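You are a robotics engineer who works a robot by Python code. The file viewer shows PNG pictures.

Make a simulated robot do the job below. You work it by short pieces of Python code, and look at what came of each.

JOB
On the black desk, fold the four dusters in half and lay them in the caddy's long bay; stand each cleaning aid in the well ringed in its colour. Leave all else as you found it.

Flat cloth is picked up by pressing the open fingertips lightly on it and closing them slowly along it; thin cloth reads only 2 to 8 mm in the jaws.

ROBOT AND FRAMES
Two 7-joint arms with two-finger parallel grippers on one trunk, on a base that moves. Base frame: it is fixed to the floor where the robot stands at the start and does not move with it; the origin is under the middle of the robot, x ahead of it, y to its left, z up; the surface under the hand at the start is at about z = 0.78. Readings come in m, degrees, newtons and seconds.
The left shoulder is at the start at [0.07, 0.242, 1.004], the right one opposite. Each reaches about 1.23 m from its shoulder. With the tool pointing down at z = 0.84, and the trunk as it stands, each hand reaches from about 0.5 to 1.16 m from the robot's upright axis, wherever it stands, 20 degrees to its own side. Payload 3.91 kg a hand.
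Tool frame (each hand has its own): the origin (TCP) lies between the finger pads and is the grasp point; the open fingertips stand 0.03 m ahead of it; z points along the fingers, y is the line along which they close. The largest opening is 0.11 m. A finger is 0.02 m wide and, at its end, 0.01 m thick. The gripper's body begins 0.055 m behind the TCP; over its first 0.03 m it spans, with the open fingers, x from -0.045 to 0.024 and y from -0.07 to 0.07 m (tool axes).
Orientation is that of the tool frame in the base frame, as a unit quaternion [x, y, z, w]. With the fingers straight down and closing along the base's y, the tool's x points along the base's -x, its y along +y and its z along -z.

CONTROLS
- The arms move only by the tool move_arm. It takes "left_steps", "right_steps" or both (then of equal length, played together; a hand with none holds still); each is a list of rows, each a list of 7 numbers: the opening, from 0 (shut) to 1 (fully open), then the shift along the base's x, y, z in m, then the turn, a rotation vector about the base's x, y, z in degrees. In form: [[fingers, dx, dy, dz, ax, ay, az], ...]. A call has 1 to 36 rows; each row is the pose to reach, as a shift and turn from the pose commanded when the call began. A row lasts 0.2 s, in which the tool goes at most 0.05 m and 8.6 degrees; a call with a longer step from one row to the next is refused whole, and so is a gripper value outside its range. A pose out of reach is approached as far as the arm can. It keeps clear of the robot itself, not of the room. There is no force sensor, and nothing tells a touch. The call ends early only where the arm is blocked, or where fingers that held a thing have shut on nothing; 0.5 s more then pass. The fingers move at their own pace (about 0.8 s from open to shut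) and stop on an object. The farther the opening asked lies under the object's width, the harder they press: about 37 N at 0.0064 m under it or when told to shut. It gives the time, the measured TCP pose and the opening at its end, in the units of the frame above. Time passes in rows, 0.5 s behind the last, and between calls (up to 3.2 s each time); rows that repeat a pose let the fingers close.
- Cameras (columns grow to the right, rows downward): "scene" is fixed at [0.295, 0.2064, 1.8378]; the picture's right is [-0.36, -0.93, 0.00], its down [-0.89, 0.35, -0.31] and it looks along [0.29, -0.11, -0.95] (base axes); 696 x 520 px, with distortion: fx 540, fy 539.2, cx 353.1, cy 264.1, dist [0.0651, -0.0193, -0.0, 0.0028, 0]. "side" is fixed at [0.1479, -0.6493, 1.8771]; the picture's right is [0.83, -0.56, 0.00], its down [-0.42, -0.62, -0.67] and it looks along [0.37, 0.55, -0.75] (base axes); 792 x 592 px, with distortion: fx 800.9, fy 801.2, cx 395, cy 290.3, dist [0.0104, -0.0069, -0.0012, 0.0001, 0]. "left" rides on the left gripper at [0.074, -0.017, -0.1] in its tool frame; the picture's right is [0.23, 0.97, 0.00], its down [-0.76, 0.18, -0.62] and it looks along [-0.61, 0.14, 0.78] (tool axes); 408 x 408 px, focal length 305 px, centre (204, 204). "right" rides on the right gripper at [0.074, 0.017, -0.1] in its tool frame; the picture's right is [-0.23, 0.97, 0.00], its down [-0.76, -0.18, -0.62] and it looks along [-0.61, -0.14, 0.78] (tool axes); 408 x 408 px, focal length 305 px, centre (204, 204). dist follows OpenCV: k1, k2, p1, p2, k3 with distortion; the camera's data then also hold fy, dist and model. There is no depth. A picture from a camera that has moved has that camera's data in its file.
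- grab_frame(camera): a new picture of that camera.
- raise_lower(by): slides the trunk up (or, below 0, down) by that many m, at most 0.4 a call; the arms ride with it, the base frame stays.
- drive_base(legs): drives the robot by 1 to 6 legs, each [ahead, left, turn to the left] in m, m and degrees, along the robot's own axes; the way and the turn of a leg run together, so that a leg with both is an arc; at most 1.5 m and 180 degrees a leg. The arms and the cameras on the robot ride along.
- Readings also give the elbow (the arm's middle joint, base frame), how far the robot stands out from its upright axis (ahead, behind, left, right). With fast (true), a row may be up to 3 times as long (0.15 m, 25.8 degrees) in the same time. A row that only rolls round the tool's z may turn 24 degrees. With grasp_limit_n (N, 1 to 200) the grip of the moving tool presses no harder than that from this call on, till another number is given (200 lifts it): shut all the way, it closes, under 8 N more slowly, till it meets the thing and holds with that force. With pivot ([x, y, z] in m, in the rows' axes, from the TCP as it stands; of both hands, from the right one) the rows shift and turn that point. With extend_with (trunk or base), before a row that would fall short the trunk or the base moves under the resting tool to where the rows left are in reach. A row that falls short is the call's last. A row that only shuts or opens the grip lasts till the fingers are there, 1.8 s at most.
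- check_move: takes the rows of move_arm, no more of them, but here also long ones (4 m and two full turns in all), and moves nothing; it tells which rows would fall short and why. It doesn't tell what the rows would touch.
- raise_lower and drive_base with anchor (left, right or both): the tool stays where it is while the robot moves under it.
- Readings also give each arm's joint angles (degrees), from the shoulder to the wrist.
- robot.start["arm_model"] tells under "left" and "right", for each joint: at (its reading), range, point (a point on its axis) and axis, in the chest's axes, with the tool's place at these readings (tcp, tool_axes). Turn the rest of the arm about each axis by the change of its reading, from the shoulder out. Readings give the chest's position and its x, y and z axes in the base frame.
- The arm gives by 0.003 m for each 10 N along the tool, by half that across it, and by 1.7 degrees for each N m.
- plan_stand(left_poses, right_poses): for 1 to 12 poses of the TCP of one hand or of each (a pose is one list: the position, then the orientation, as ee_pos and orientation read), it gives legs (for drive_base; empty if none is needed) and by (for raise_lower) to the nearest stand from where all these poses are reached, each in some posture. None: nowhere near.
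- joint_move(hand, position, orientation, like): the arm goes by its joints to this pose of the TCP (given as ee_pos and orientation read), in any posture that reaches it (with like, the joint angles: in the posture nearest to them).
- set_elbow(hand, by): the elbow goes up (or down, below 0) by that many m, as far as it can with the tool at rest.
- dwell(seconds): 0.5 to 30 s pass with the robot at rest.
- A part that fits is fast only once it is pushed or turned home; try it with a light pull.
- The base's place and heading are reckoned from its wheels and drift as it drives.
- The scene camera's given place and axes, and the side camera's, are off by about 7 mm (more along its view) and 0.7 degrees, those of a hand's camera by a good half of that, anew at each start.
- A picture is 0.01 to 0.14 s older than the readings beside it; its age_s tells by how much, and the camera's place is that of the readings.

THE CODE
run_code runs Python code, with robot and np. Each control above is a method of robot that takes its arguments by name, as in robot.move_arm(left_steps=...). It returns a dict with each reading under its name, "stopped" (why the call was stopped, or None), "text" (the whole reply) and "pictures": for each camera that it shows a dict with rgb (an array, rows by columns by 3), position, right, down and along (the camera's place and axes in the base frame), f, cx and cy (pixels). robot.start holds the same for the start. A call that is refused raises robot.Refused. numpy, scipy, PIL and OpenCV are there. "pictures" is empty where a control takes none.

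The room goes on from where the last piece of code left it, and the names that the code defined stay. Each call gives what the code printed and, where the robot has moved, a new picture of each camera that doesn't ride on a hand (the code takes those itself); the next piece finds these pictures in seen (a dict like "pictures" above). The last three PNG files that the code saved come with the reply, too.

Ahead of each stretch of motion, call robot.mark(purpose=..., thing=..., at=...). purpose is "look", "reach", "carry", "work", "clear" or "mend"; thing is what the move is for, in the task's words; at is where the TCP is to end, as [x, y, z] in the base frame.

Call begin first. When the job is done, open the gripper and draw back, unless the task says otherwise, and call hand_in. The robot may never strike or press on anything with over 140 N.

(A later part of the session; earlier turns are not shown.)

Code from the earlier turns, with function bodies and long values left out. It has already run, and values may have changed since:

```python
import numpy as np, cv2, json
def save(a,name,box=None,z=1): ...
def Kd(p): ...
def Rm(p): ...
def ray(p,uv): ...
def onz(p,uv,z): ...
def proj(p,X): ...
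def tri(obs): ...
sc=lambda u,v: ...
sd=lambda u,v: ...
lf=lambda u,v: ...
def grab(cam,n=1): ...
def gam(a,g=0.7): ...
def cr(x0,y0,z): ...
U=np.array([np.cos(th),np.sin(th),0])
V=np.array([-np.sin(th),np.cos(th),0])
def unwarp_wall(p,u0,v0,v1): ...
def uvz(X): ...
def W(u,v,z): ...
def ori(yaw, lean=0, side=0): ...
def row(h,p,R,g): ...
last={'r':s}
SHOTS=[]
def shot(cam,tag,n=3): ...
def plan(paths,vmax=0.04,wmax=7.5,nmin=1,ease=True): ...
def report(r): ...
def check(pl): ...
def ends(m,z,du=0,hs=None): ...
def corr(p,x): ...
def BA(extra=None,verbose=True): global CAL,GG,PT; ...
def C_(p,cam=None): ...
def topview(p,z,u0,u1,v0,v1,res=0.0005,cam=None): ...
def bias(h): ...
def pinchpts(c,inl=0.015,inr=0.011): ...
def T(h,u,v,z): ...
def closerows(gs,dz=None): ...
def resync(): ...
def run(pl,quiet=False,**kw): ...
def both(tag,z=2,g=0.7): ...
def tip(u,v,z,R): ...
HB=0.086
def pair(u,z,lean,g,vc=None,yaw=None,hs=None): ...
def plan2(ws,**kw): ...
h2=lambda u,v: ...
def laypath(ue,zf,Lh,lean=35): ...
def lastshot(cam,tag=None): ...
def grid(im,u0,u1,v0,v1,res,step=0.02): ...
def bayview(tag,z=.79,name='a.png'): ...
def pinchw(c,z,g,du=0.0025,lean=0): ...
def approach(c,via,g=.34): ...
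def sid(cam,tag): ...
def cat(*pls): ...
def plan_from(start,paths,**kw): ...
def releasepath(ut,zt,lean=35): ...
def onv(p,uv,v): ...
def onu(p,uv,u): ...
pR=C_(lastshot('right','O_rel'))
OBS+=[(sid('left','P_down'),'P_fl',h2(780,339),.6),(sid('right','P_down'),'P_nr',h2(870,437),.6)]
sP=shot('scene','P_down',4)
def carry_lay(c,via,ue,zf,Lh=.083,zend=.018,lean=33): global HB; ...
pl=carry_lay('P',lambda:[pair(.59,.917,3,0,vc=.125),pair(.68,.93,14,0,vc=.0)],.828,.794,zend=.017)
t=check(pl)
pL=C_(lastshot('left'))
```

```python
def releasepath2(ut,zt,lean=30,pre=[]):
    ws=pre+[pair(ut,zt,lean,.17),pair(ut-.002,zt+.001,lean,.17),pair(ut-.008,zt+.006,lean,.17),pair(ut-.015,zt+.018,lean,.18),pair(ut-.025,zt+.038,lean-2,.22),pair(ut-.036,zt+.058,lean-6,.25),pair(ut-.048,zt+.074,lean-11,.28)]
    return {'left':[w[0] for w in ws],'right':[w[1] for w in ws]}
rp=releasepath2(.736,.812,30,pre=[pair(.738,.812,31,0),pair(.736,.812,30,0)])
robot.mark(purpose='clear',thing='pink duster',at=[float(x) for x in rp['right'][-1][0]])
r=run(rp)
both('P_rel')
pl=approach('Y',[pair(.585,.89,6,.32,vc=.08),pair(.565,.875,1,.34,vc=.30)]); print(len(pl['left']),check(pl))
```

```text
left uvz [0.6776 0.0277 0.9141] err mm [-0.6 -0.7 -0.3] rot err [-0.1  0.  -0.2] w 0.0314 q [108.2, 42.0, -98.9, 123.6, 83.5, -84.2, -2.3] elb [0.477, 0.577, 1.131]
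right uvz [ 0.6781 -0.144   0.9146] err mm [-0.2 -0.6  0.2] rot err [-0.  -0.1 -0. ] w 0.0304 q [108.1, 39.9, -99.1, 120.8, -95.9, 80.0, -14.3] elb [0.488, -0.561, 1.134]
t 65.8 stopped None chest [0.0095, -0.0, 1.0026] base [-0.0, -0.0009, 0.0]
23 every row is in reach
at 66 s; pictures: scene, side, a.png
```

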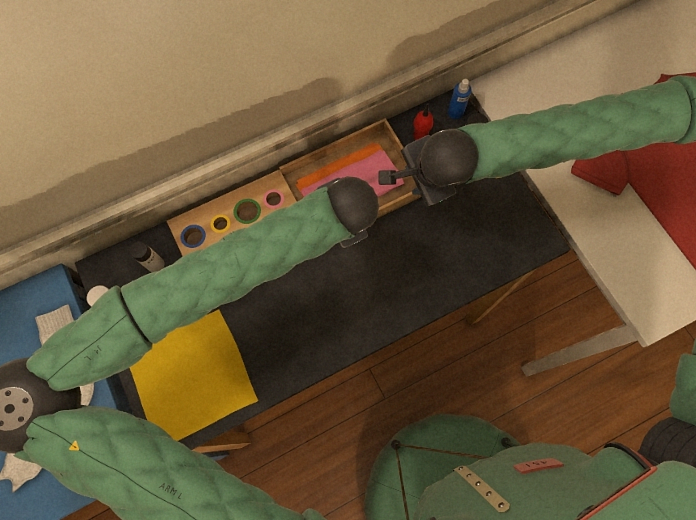

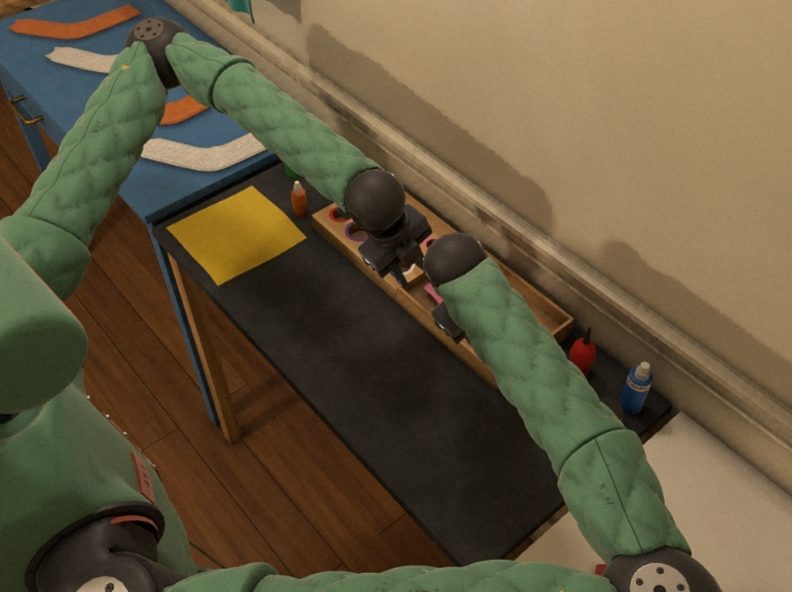

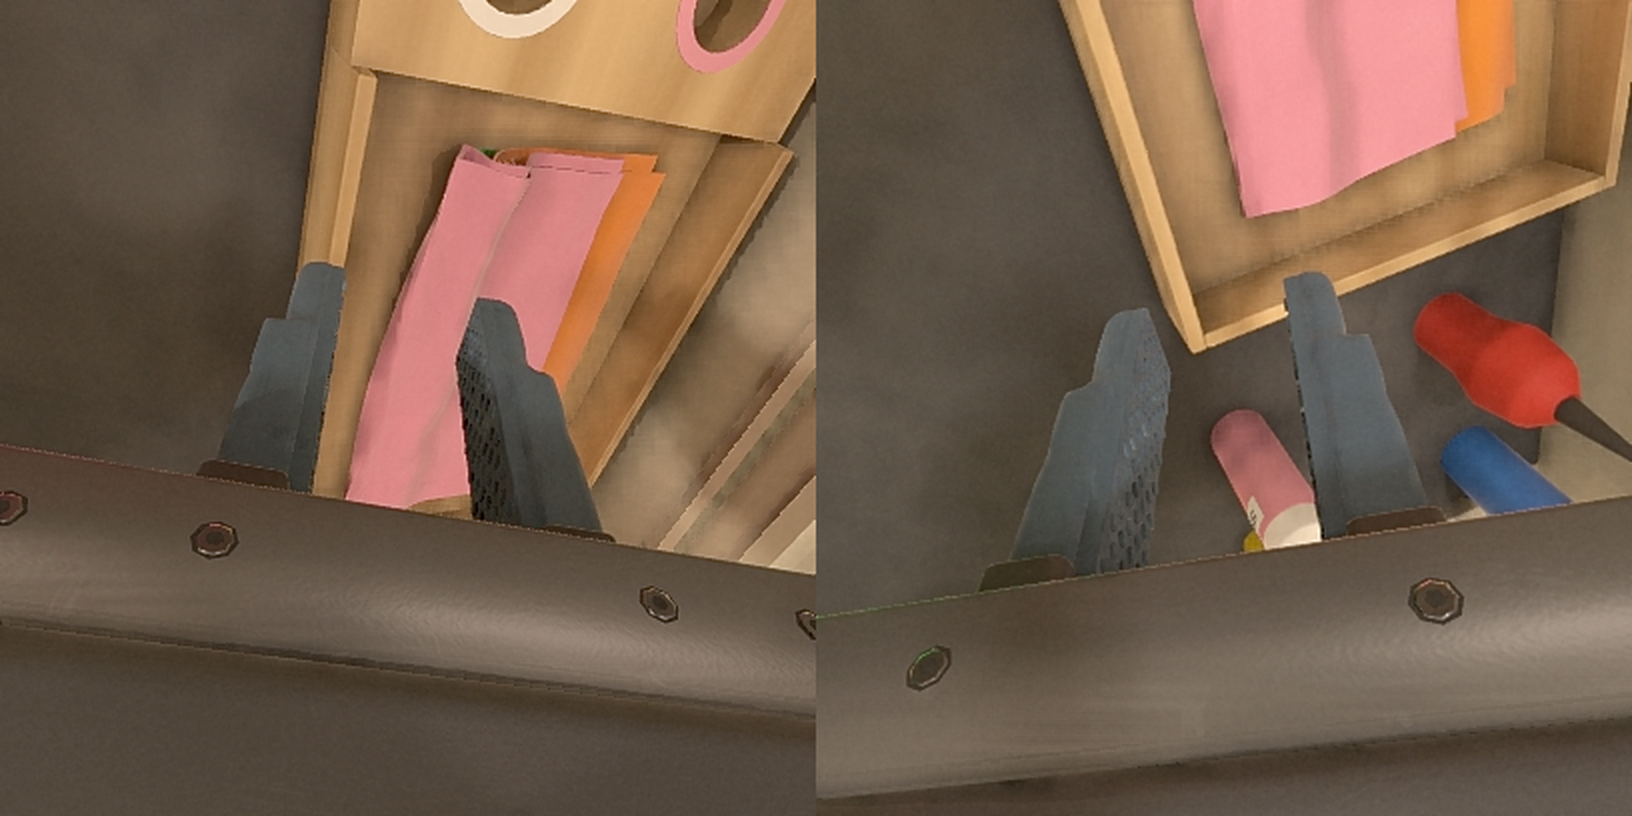

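```python
robot.mark(purpose='reach',thing='yellow duster',at=[float(x) for x in pl['right'][-1][0]])
r=run(pl)
both('Y_down');
sP=shot('scene','Y_down',4); save(gam(sP['rgb']),'b.png',(270,110,440,250),7)
```

```text
left uvz [0.5626 0.4882 0.8114] err mm [-0.8  0.7  2.1] rot err [ 0.1 -0.2  0.1] w 0.0371 q [99.8, 94.4, -98.7, 128.1, 89.3, -91.0, -50.9] elb [0.066, 0.785, 0.997]
right uvz [0.5606 0.3169 0.8111] err mm [-0.   1.1  1.8] rot err [-0.   0.2  0.2] w 0.0365 q [100.3, -9.2, -98.2, 95.1, -80.9, 79.2, 7.4] elb [0.59, -0.12, 1.093]
t 70.5 stopped None chest [0.0063, 0.0057, 1.0031] base [-0.0, -0.0009, 0.0]
at 71 s; pictures: scene, side, a.png, b.png
```

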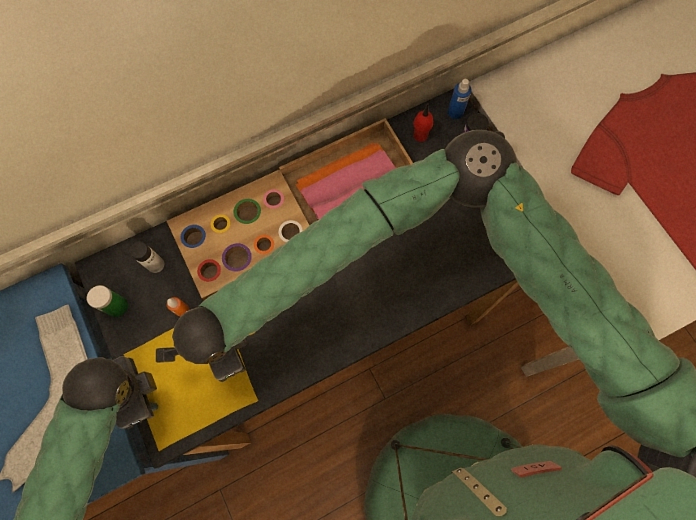

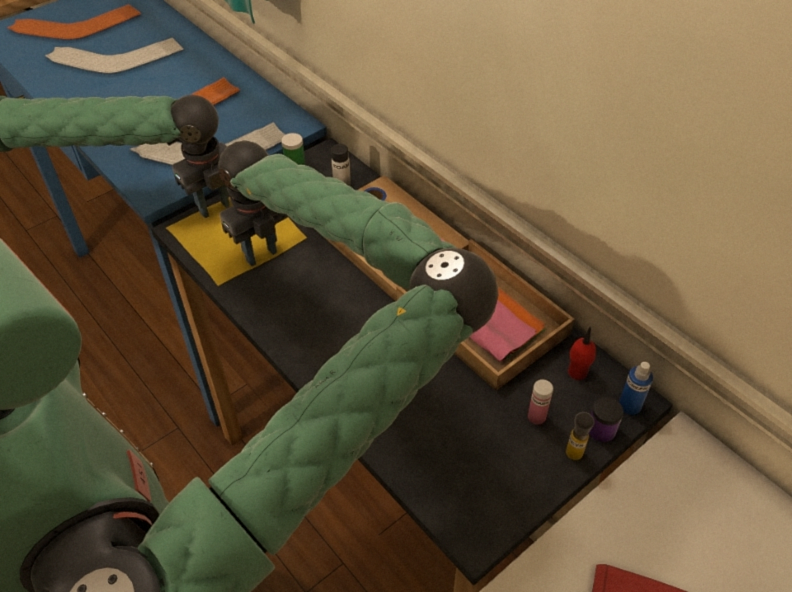

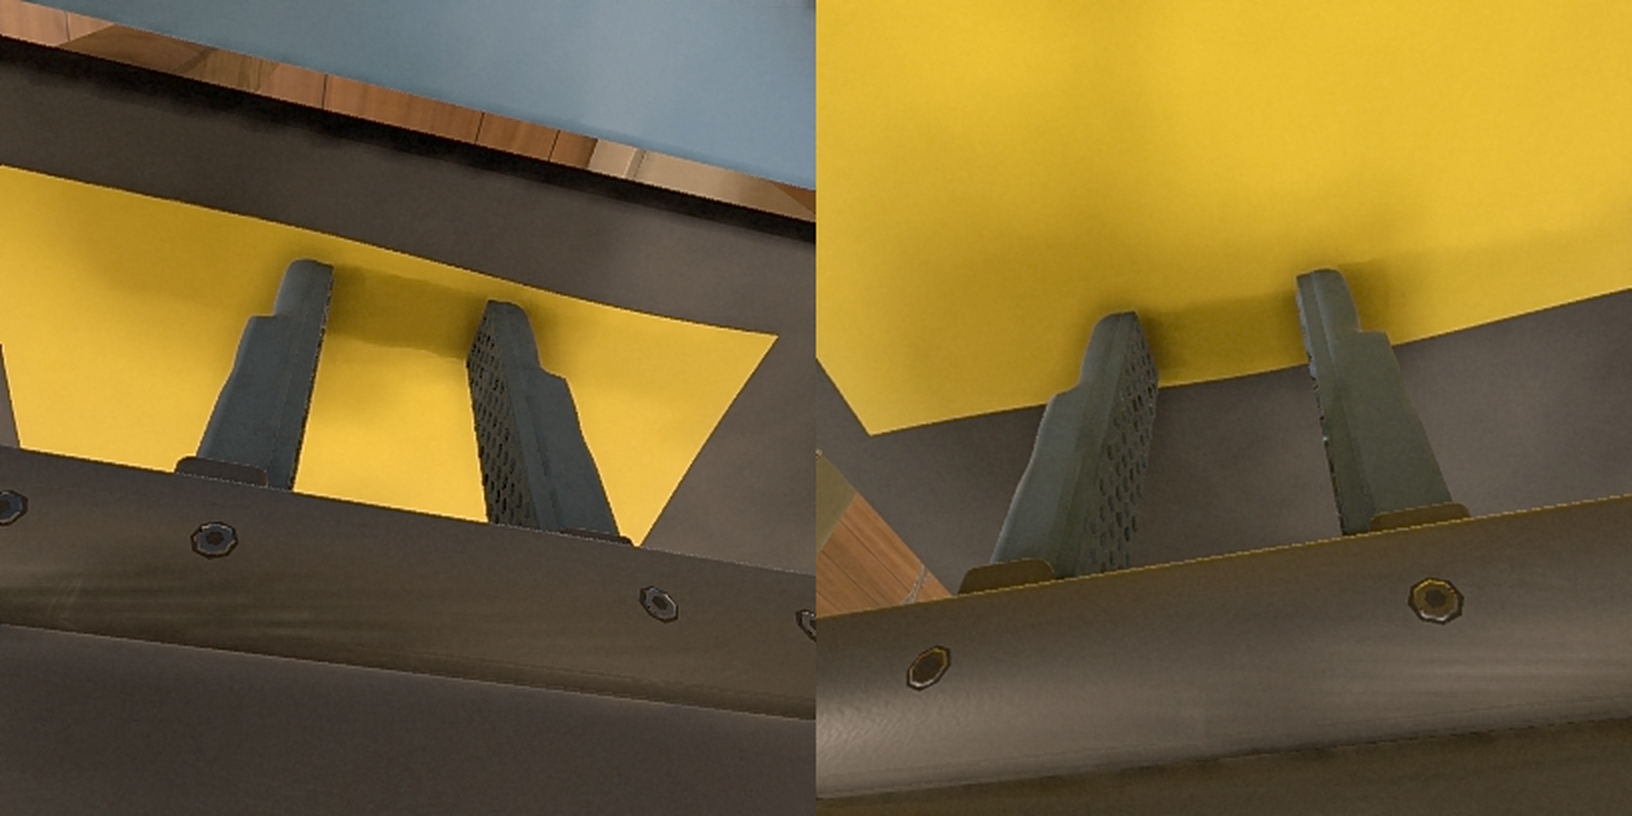

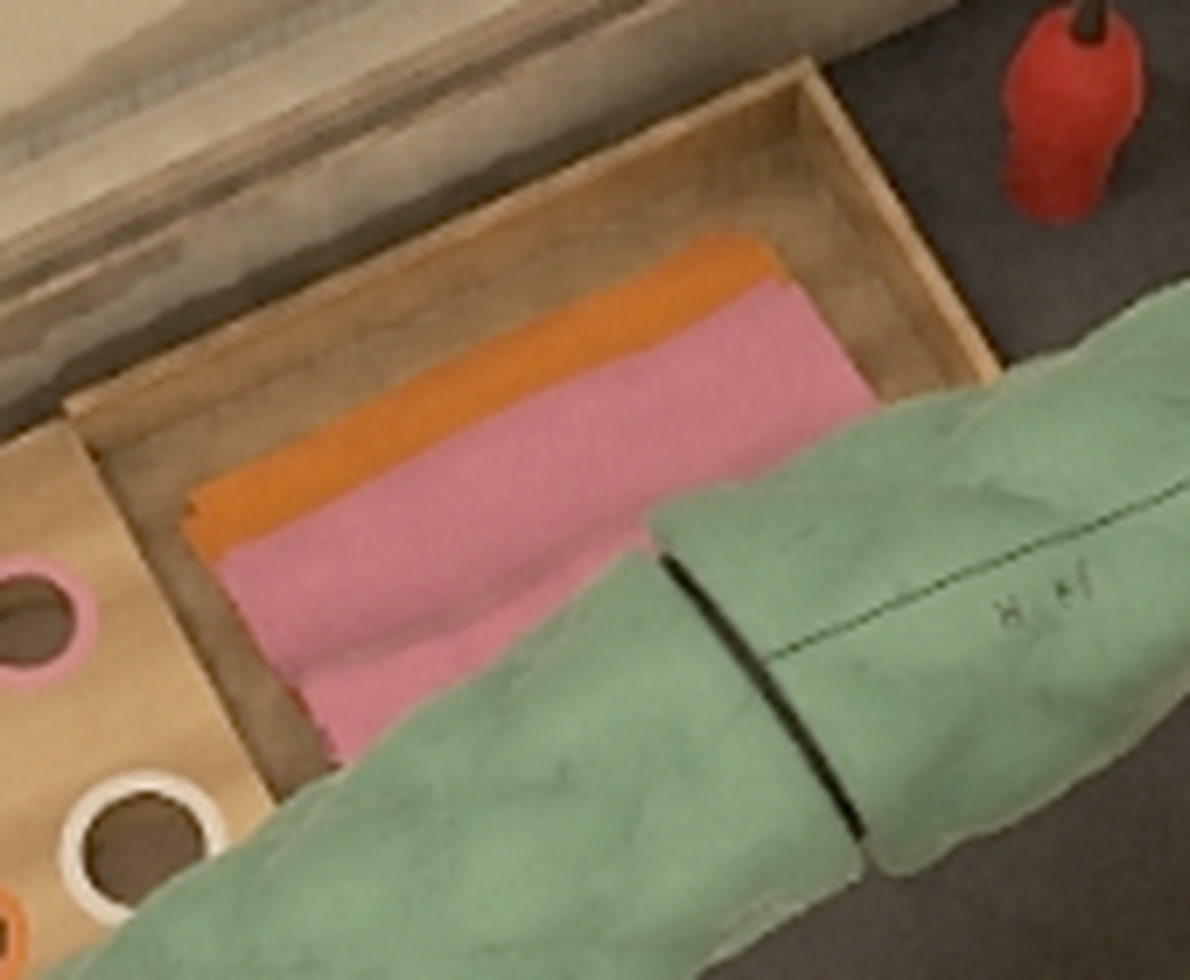

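```python
OBS+=[(sid('left','Y_down'),'Y_fl',h2(778,336),.6),(sid('right','Y_down'),'Y_nr',h2(870,436),.6)]
shot('side','Y_down',4)
robot.mark(purpose='work',thing='yellow duster',at=[float(x) for x in last['r']['right_ee_pos']])
r=run(closerows([.29,.235,.18,.12,0,0]))
both('Y_pinch');
```

```text
left uvz [0.5624 0.4876 0.8114] err mm [-1.   0.1  2.1] rot err [0.2 0.  0.2] w 0.0032 q [99.6, 94.3, -98.6, 128.1, 89.4, -91.2, -50.8] elb [0.067, 0.785, 0.997]
right uvz [0.561  0.3167 0.8111] err mm [0.3 0.8 1.8] rot err [-0.1  0.2  0.2] w 0.0035 q [100.3, -9.2, -98.2, 94.9, -80.8, 79.3, 7.2] elb [0.59, -0.12, 1.092]
t 77.5 stopped None chest [0.0061, 0.0057, 1.0028] base [-0.0, -0.0009, 0.0]
at 78 s; pictures: scene, side, a.png
```

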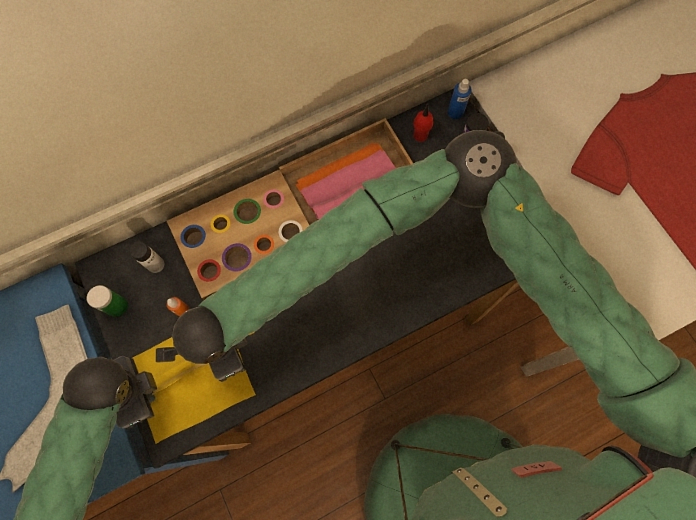

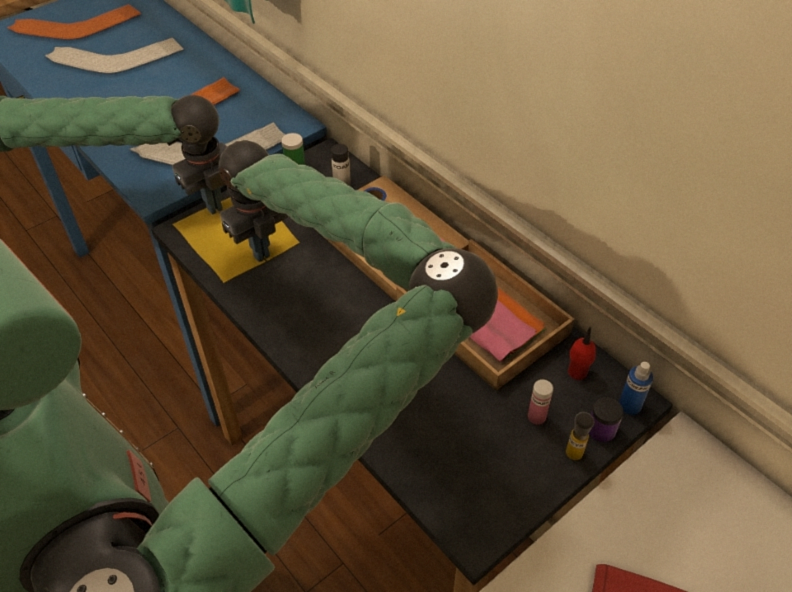

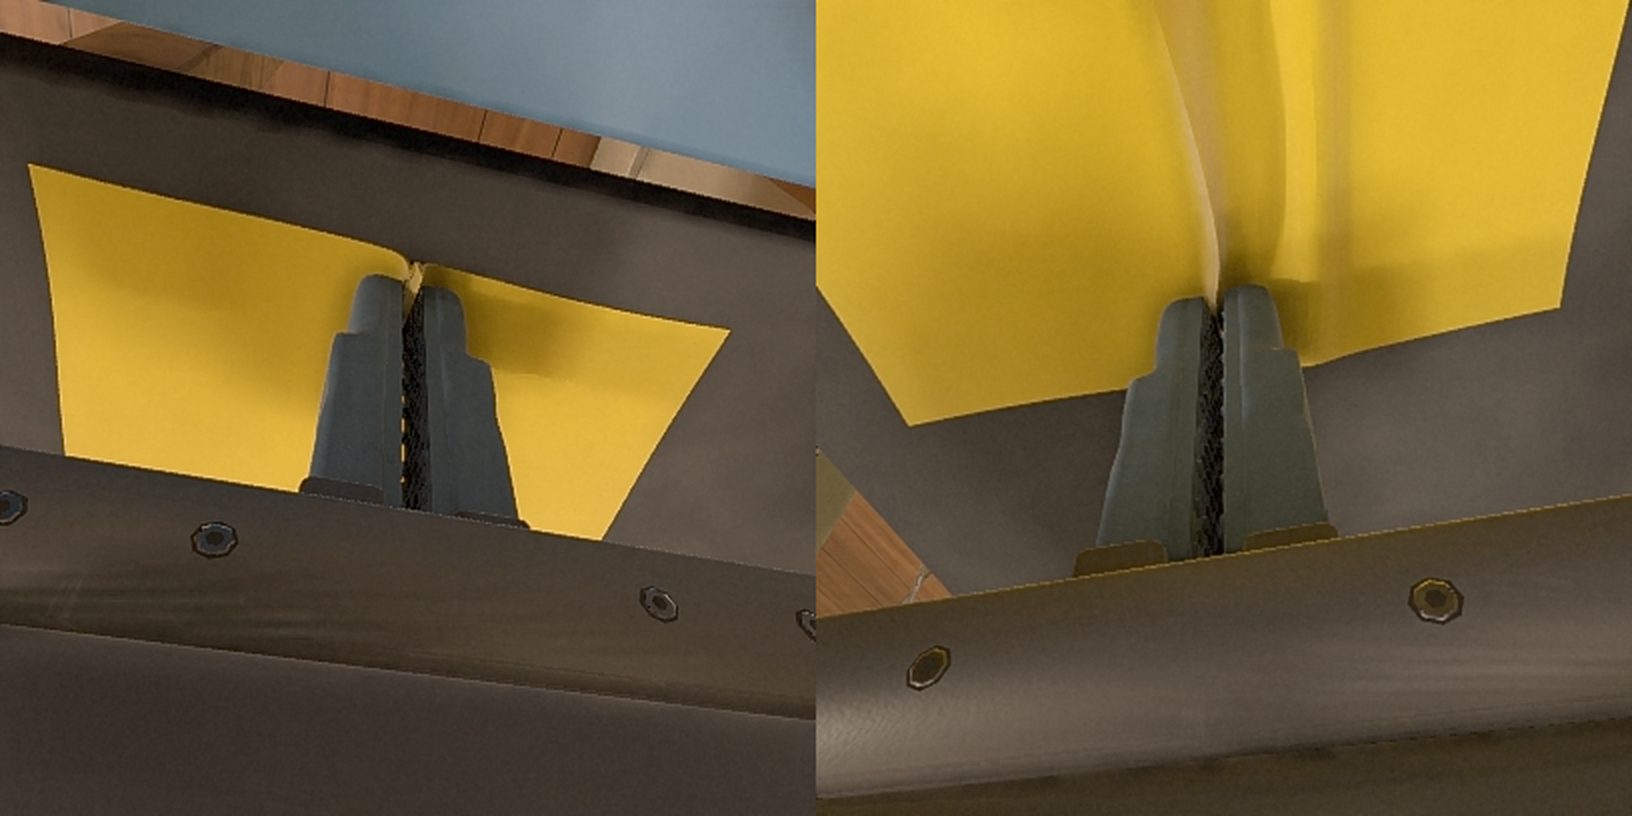

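```python
pl=carry_lay('Y',lambda:[pair(.572,.915,2,0,vc=.34),pair(.615,.932,7,0,vc=.17),pair(.70,.935,17,0,vc=.01)],.815,.798,zend=.020,lean=29)
N=len(pl['left']); tp=[uvz(w[0]+w[1].apply([0,0,.03])) for w in pl['right']]; k=int(np.argmax([t[0] for t in tp]))+1
t=check(pl); print(N,k,tp[k-1],t); assert 'every row' in t
pA={h:pl[h][:k] for h in pl}; pB={h:pl[h][k:] for h in pl}
robot.mark(purpose='carry',thing='yellow duster',at=[float(x) for x in pl['right'][-1][0]])
r=run(pA)
both('Y_over');
```

```text
35 26 [ 0.807  -0.1433  0.897 ] every row is in reach
left uvz [0.7903 0.028  0.9222] err mm [-0.8 -0.3 -0.2] rot err [-0.1  0.2 -0.2] w 0.0029 q [106.6, 40.4, -100.0, 114.6, 69.6, -80.0, -7.4] elb [0.489, 0.565, 1.122]
right uvz [ 0.7911 -0.1434  0.9213] err mm [ 0.  -0.1 -1.1] rot err [0.  0.  0.2] w 0.0022 q [105.9, 36.7, -99.6, 111.2, -109.1, 73.9, -17.6] elb [0.51, -0.536, 1.122]
t 83.5 stopped None chest [0.0102, 0.0002, 1.0024] base [-0.0, -0.0009, 0.0]
at 84 s; pictures: scene, side, a.png
```

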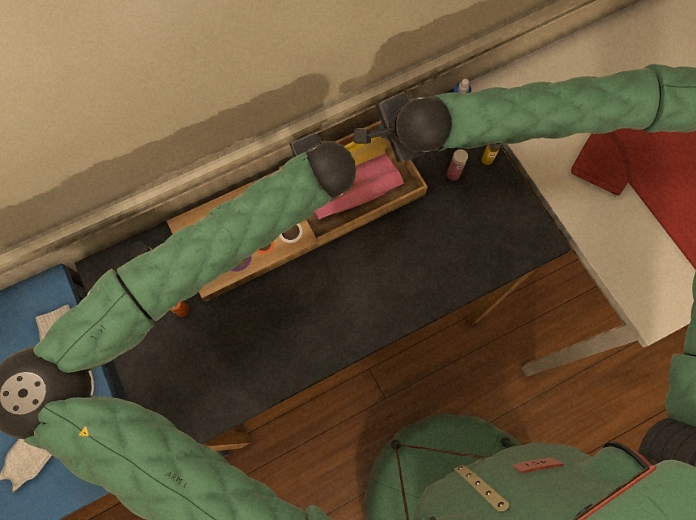

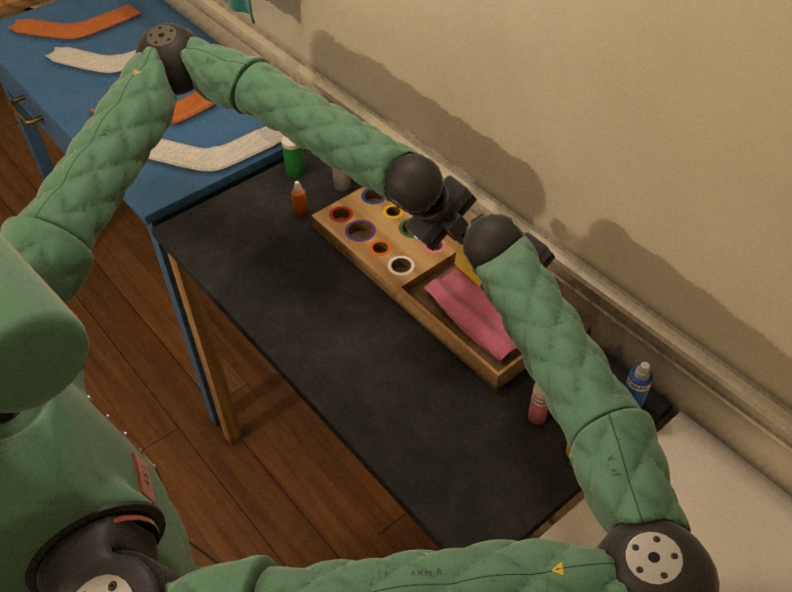

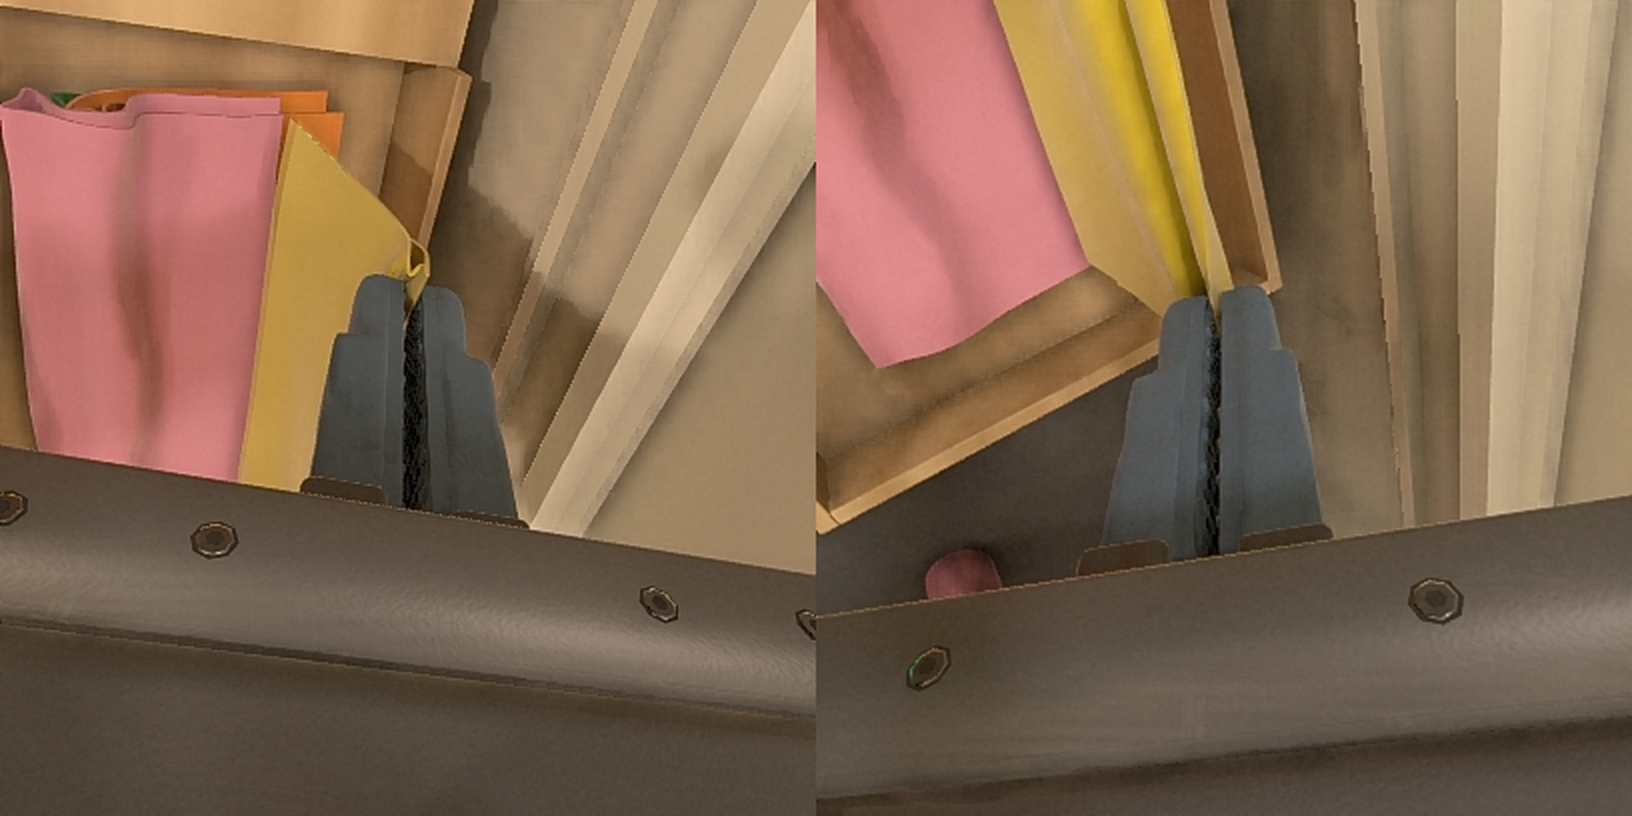

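```python
pL=C_(lastshot('left')); hc=uvz(onv(pL,h2(292,120),0.0435)); print('hanging corner',hc)
assert 0.80<hc[2]<0.825
r=run(pB)
both('Y_laid');
save(gam(lastshot('left')['rgb']),'b.png',(170,80,330,180),8)
```

```text
hanging corner [0.8136 0.0435 0.8035]
left uvz [0.7136 0.0283 0.8442] err mm [-0.9 -0.1 -0. ] rot err [-0.2  0.1  0.1] w 0.0029 q [102.3, 41.7, -102.4, 123.9, 65.5, -80.8, 1.6] elb [0.49, 0.575, 1.088]
right uvz [ 0.7143 -0.1437  0.8432] err mm [-0.2 -0.3 -1. ] rot err [-0.1 -0.   0.3] w 0.0022 q [102.1, 39.5, -102.5, 121.0, -114.0, 74.6, -9.8] elb [0.503, -0.558, 1.089]
t 86.0 stopped None chest [0.0097, 0.0001, 1.0039] base [-0.0, -0.0009, 0.0]
at 86 s; pictures: scene, side, a.png, b.png
```

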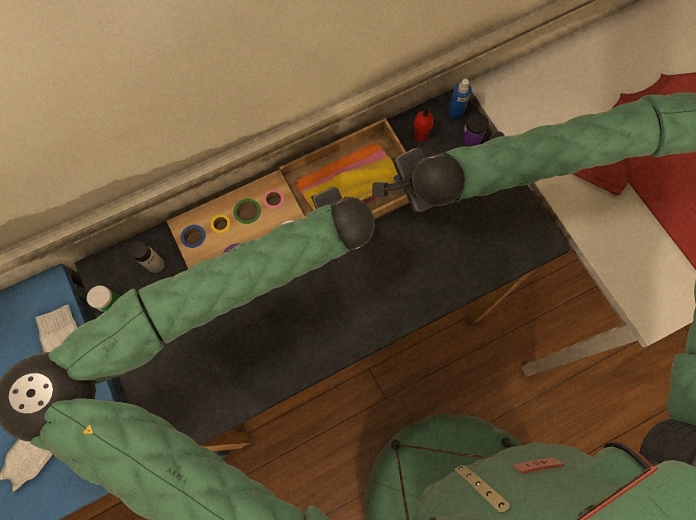

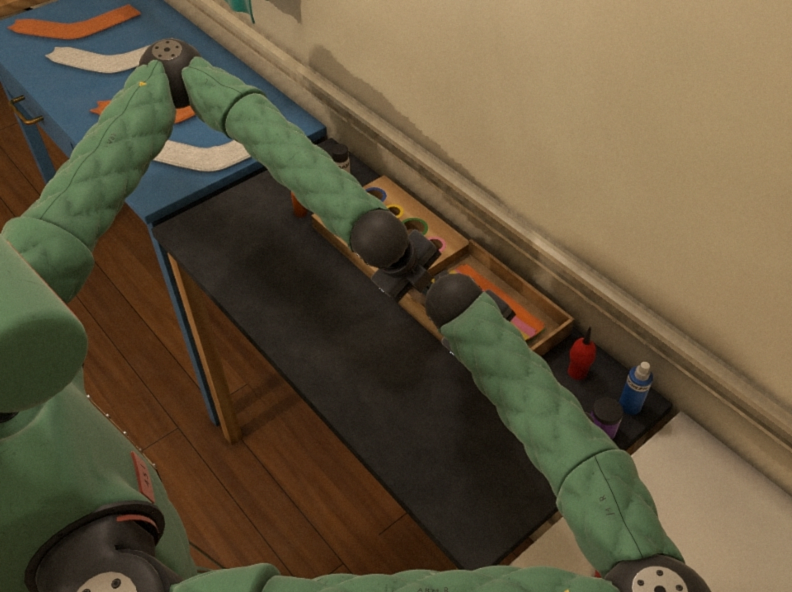

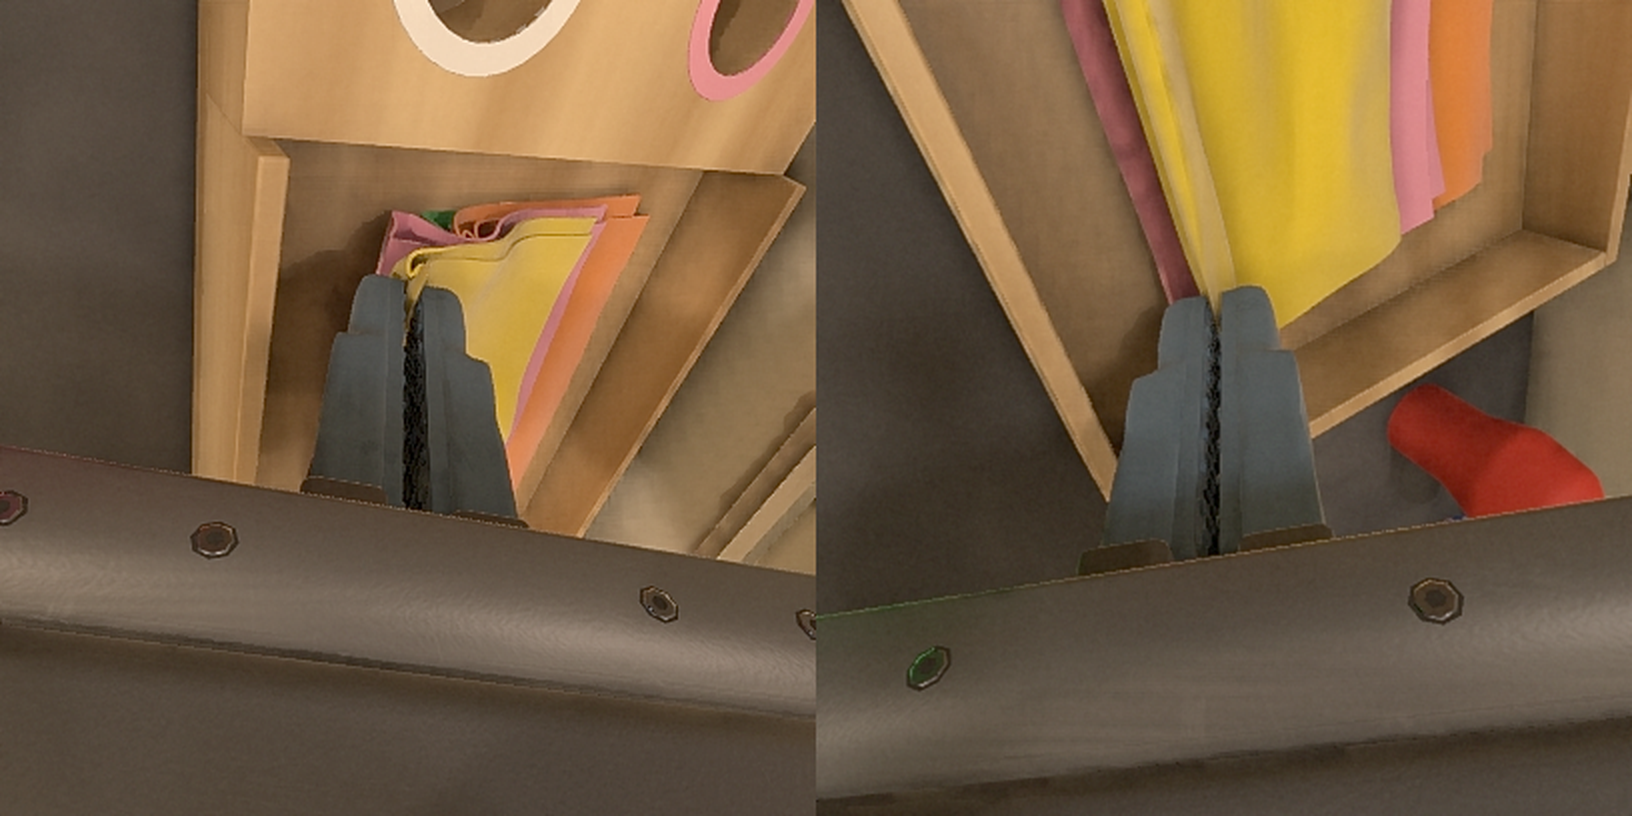

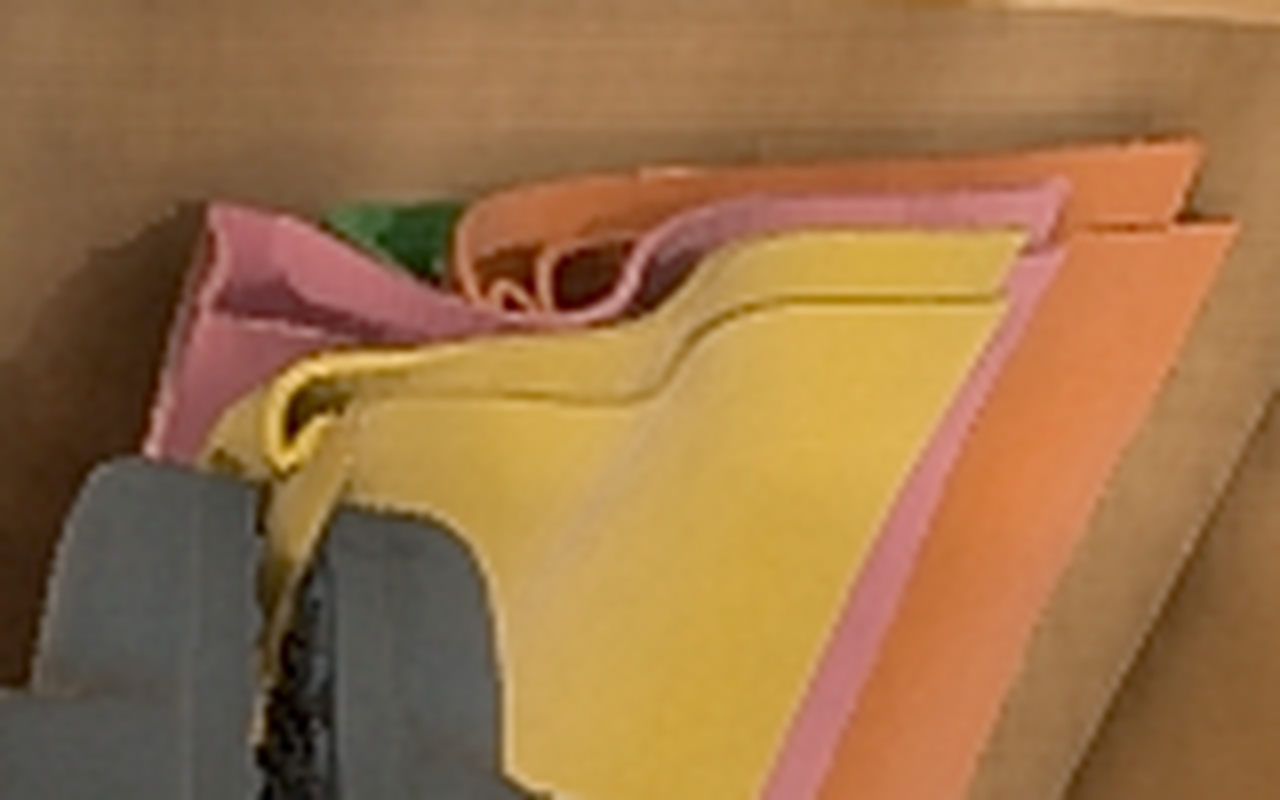

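```python
rp=releasepath2(.728,.818,29)
robot.mark(purpose='clear',thing='yellow duster',at=[float(x) for x in rp['right'][-1][0]])
r=run(rp)
both('Y_rel')
bayview('Y_rel',.80,'b.png')
```

```text
left uvz [0.6705 0.028  0.9203] err mm [-0.2 -0.4 -0.2] rot err [-0.  -0.3 -0. ] w 0.031 q [107.1, 42.2, -96.9, 124.0, 84.3, -85.9, -2.1] elb [0.478, 0.578, 1.126]
right uvz [ 0.6707 -0.1433  0.9203] err mm [-0.   0.  -0.2] rot err [ 0.2 -0.2  0.3] w 0.031 q [107.4, 40.3, -97.6, 121.3, -94.9, 81.2, -14.6] elb [0.488, -0.564, 1.13]
t 88.4 stopped None chest [0.0095, 0.0001, 1.0039] base [-0.0, -0.0009, 0.0]
at 88 s; pictures: scene, side, a.png, b.png
```

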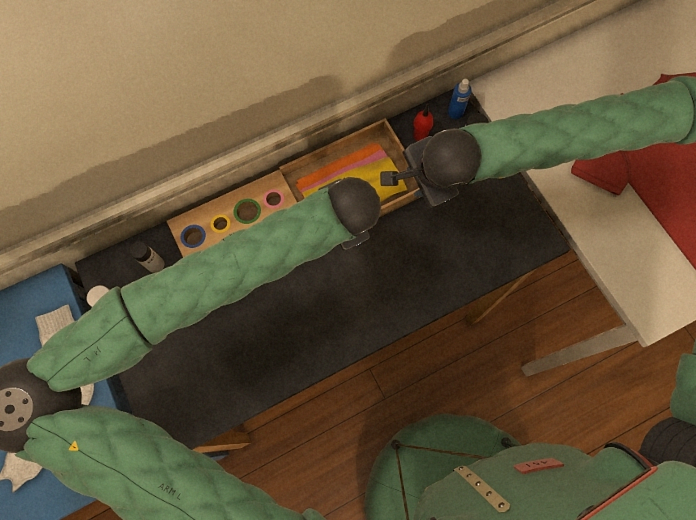

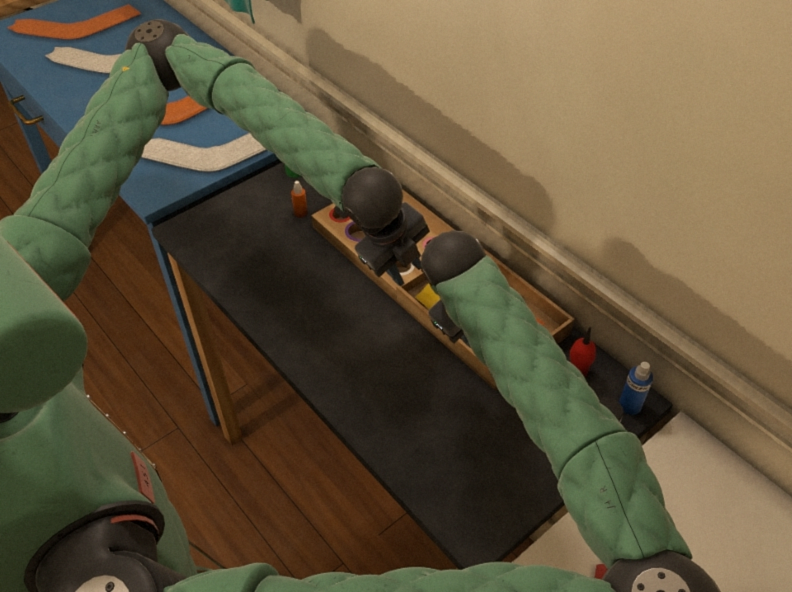

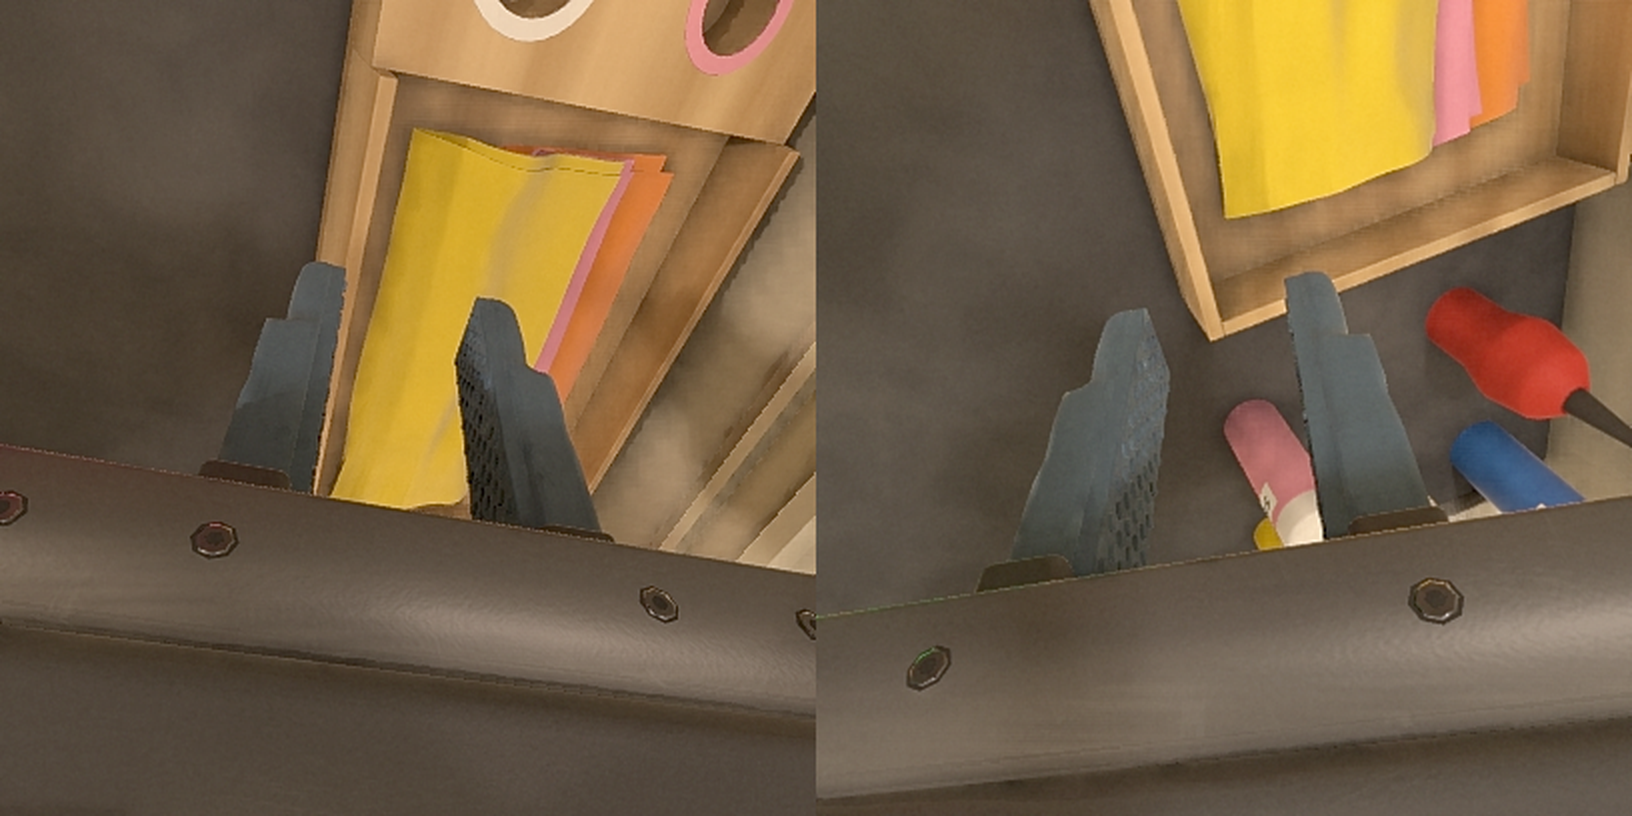

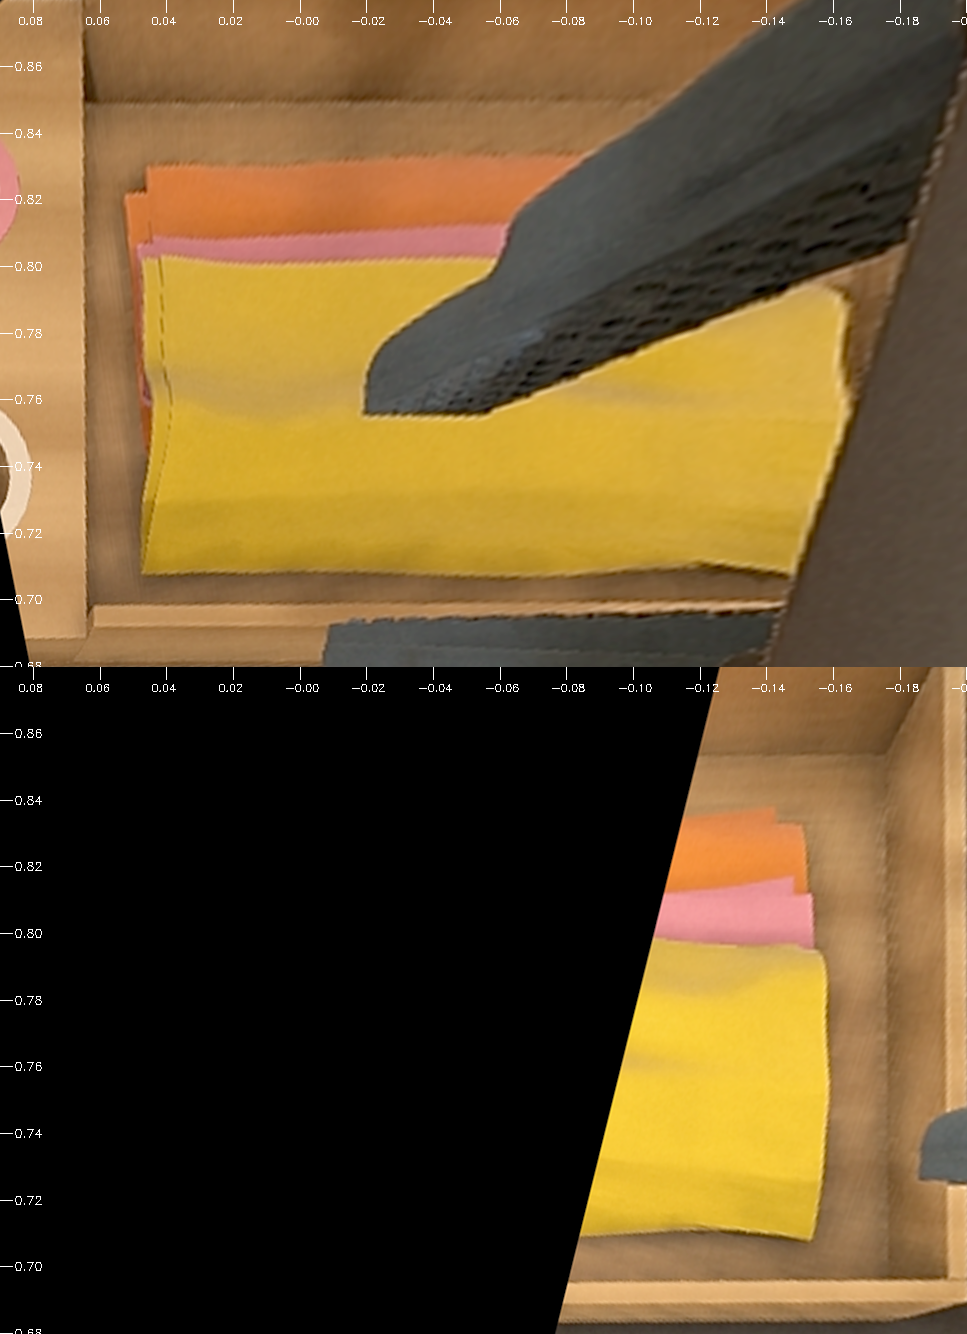

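```python
save(gam(lastshot('right')['rgb'],.9),'a.png',(180,0,380,130),6)
for tag in('G_rel','O_rel','P_rel','Y_rel'):
    i=sid('right',tag)
OBS+=[(sid('right','G_rel'),'cad_fr_top',h2(1571,200),.7),(sid('right','G_rel'),'O_fl',h2(1060,329),.6),(sid('left','G_rel'),'bay_fl_top',h2(754,146),.8),
      (sid('right','P_rel'),'cad_nr_top',h2(1197,353),.7),(sid('right','Y_rel'),'cad_nr_top',h2(1213,342),.7),(sid('right','G_laid'),'cad_fr_top',h2(1557,315),.9) if any(p['tag']=='G_laid' for p in SHOTS) else None,
      (sid('right','G_rel'),'t_red',h2(1610,474),.9),(sid('right','O_rel'),'t_red',h2(1614,467),.9)]
BA()
```

```text
scene [-0.6 -2.9 -5.6] [0.4  0.1  0.15]
side [ 3.5 -2.3 -2.2] [0.22 0.44 0.05]
left [ 0.8  1.1 -5.2] [ 0.31 -0.25  0.29]
right [ 0.3 -2.2  3.7] [-0.14 -0.05 -0.21]
g [ 0.7809  0.0093  0.0293  0.0007  0.8128 -0.    ] [0.0008 0.0001 0.0006 0.0002 0.0012 1.    ] cost 30.02244612026474 307
large [(0, 't_white', array([ 0.1, -1.3]))]
G_fl [0.6622 0.0506 0.781 ] [0.5 0.4 0.9]
G_fr [ 0.6599 -0.148   0.781 ] [0.5 0.5 1. ]
G_nl [0.4628 0.0529 0.7807] [0.5 0.5 1. ]
G_nr [ 0.4608 -0.1451  0.781 ] [0.5 0.5 0.9]
O_fl [ 0.6638 -0.1753  0.7808] [0.4 0.4 1. ]
O_fr [ 0.6612 -0.3747  0.7809] [0.9 0.9 1. ]
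O_nl [ 0.4642 -0.1724  0.7809] [0.5 0.6 0.9]
O_nr [ 0.4621 -0.3713  0.7809] [0.5 0.6 0.9]
P_fl [0.6606 0.2766 0.7808] [0.5 0.5 0.9]
P_fr [0.6584 0.0778 0.7809] [0.5 0.5 1. ]
P_nl [0.4616 0.2787 0.7809] [0.8 0.9 1. ]
P_nr [0.4592 0.0808 0.7811] [0.5 0.5 0.9]
Y_fl [0.6595 0.5024 0.7807] [0.6 0.5 0.9]
Y_fr [0.657  0.3039 0.781 ] [0.8 0.9 1. ]
Y_nl [0.4607 0.5043 0.7809] [0.8 1.  1. ]
Y_nr [0.4577 0.3067 0.7811] [0.5 0.6 0.9]
bay_fl_top [0.8688 0.0676 0.8207] [1.3 0.5 1.5]
cad_fl_top [0.8646 0.3219 0.8149] [2.5 2.3 4. ]
cad_fr_top [ 0.8692 -0.1872  0.8227] [0.7 0.6 0.9]
cad_nl_top [0.6839 0.3211 0.8115] [0.7 0.9 2.1]
cad_nr_top [ 0.6877 -0.1879  0.8221] [0.4 0.6 1.2]
t_blue [ 0.8319 -0.3474  0.8895] [1.7 0.6 3.2]
t_orange [0.6892 0.3688 0.8605] [0.9 1.9 3.5]
t_pink [ 0.7013 -0.2659  0.8638] [2.  1.4 3.2]
t_purple [ 0.7623 -0.3478  0.8394] [2.2 1.4 3.4]
t_red [ 0.8179 -0.249   0.8993] [0.4 0.5 0.8]
t_white [0.8018 0.38   0.8755] [2.1 2.6 4.3]
t_yellow [ 0.6975 -0.3485  0.8739] [2.  1.3 3.1]
w_blue [0.8111 0.2869 0.8129] [0.8 0.7 1.2]
w_green [0.8116 0.1672 0.8128] [0.8 0.7 1.2]
w_orange [0.7302 0.1668 0.8128] [0.7 0.6 1.2]
w_pink [0.8126 0.1071 0.8128] [0.8 0.7 1.2]
w_purple [0.7292 0.2265 0.8128] [0.7 0.6 1.2]
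w_red [0.7293 0.2862 0.8129] [0.7 0.7 1.2]
w_white [0.7308 0.1069 0.8129] [0.7 0.6 1.2]
w_yel [0.8117 0.2269 0.8128] [0.8 0.7 1.2]
at 88 s; pictures: a.png
```

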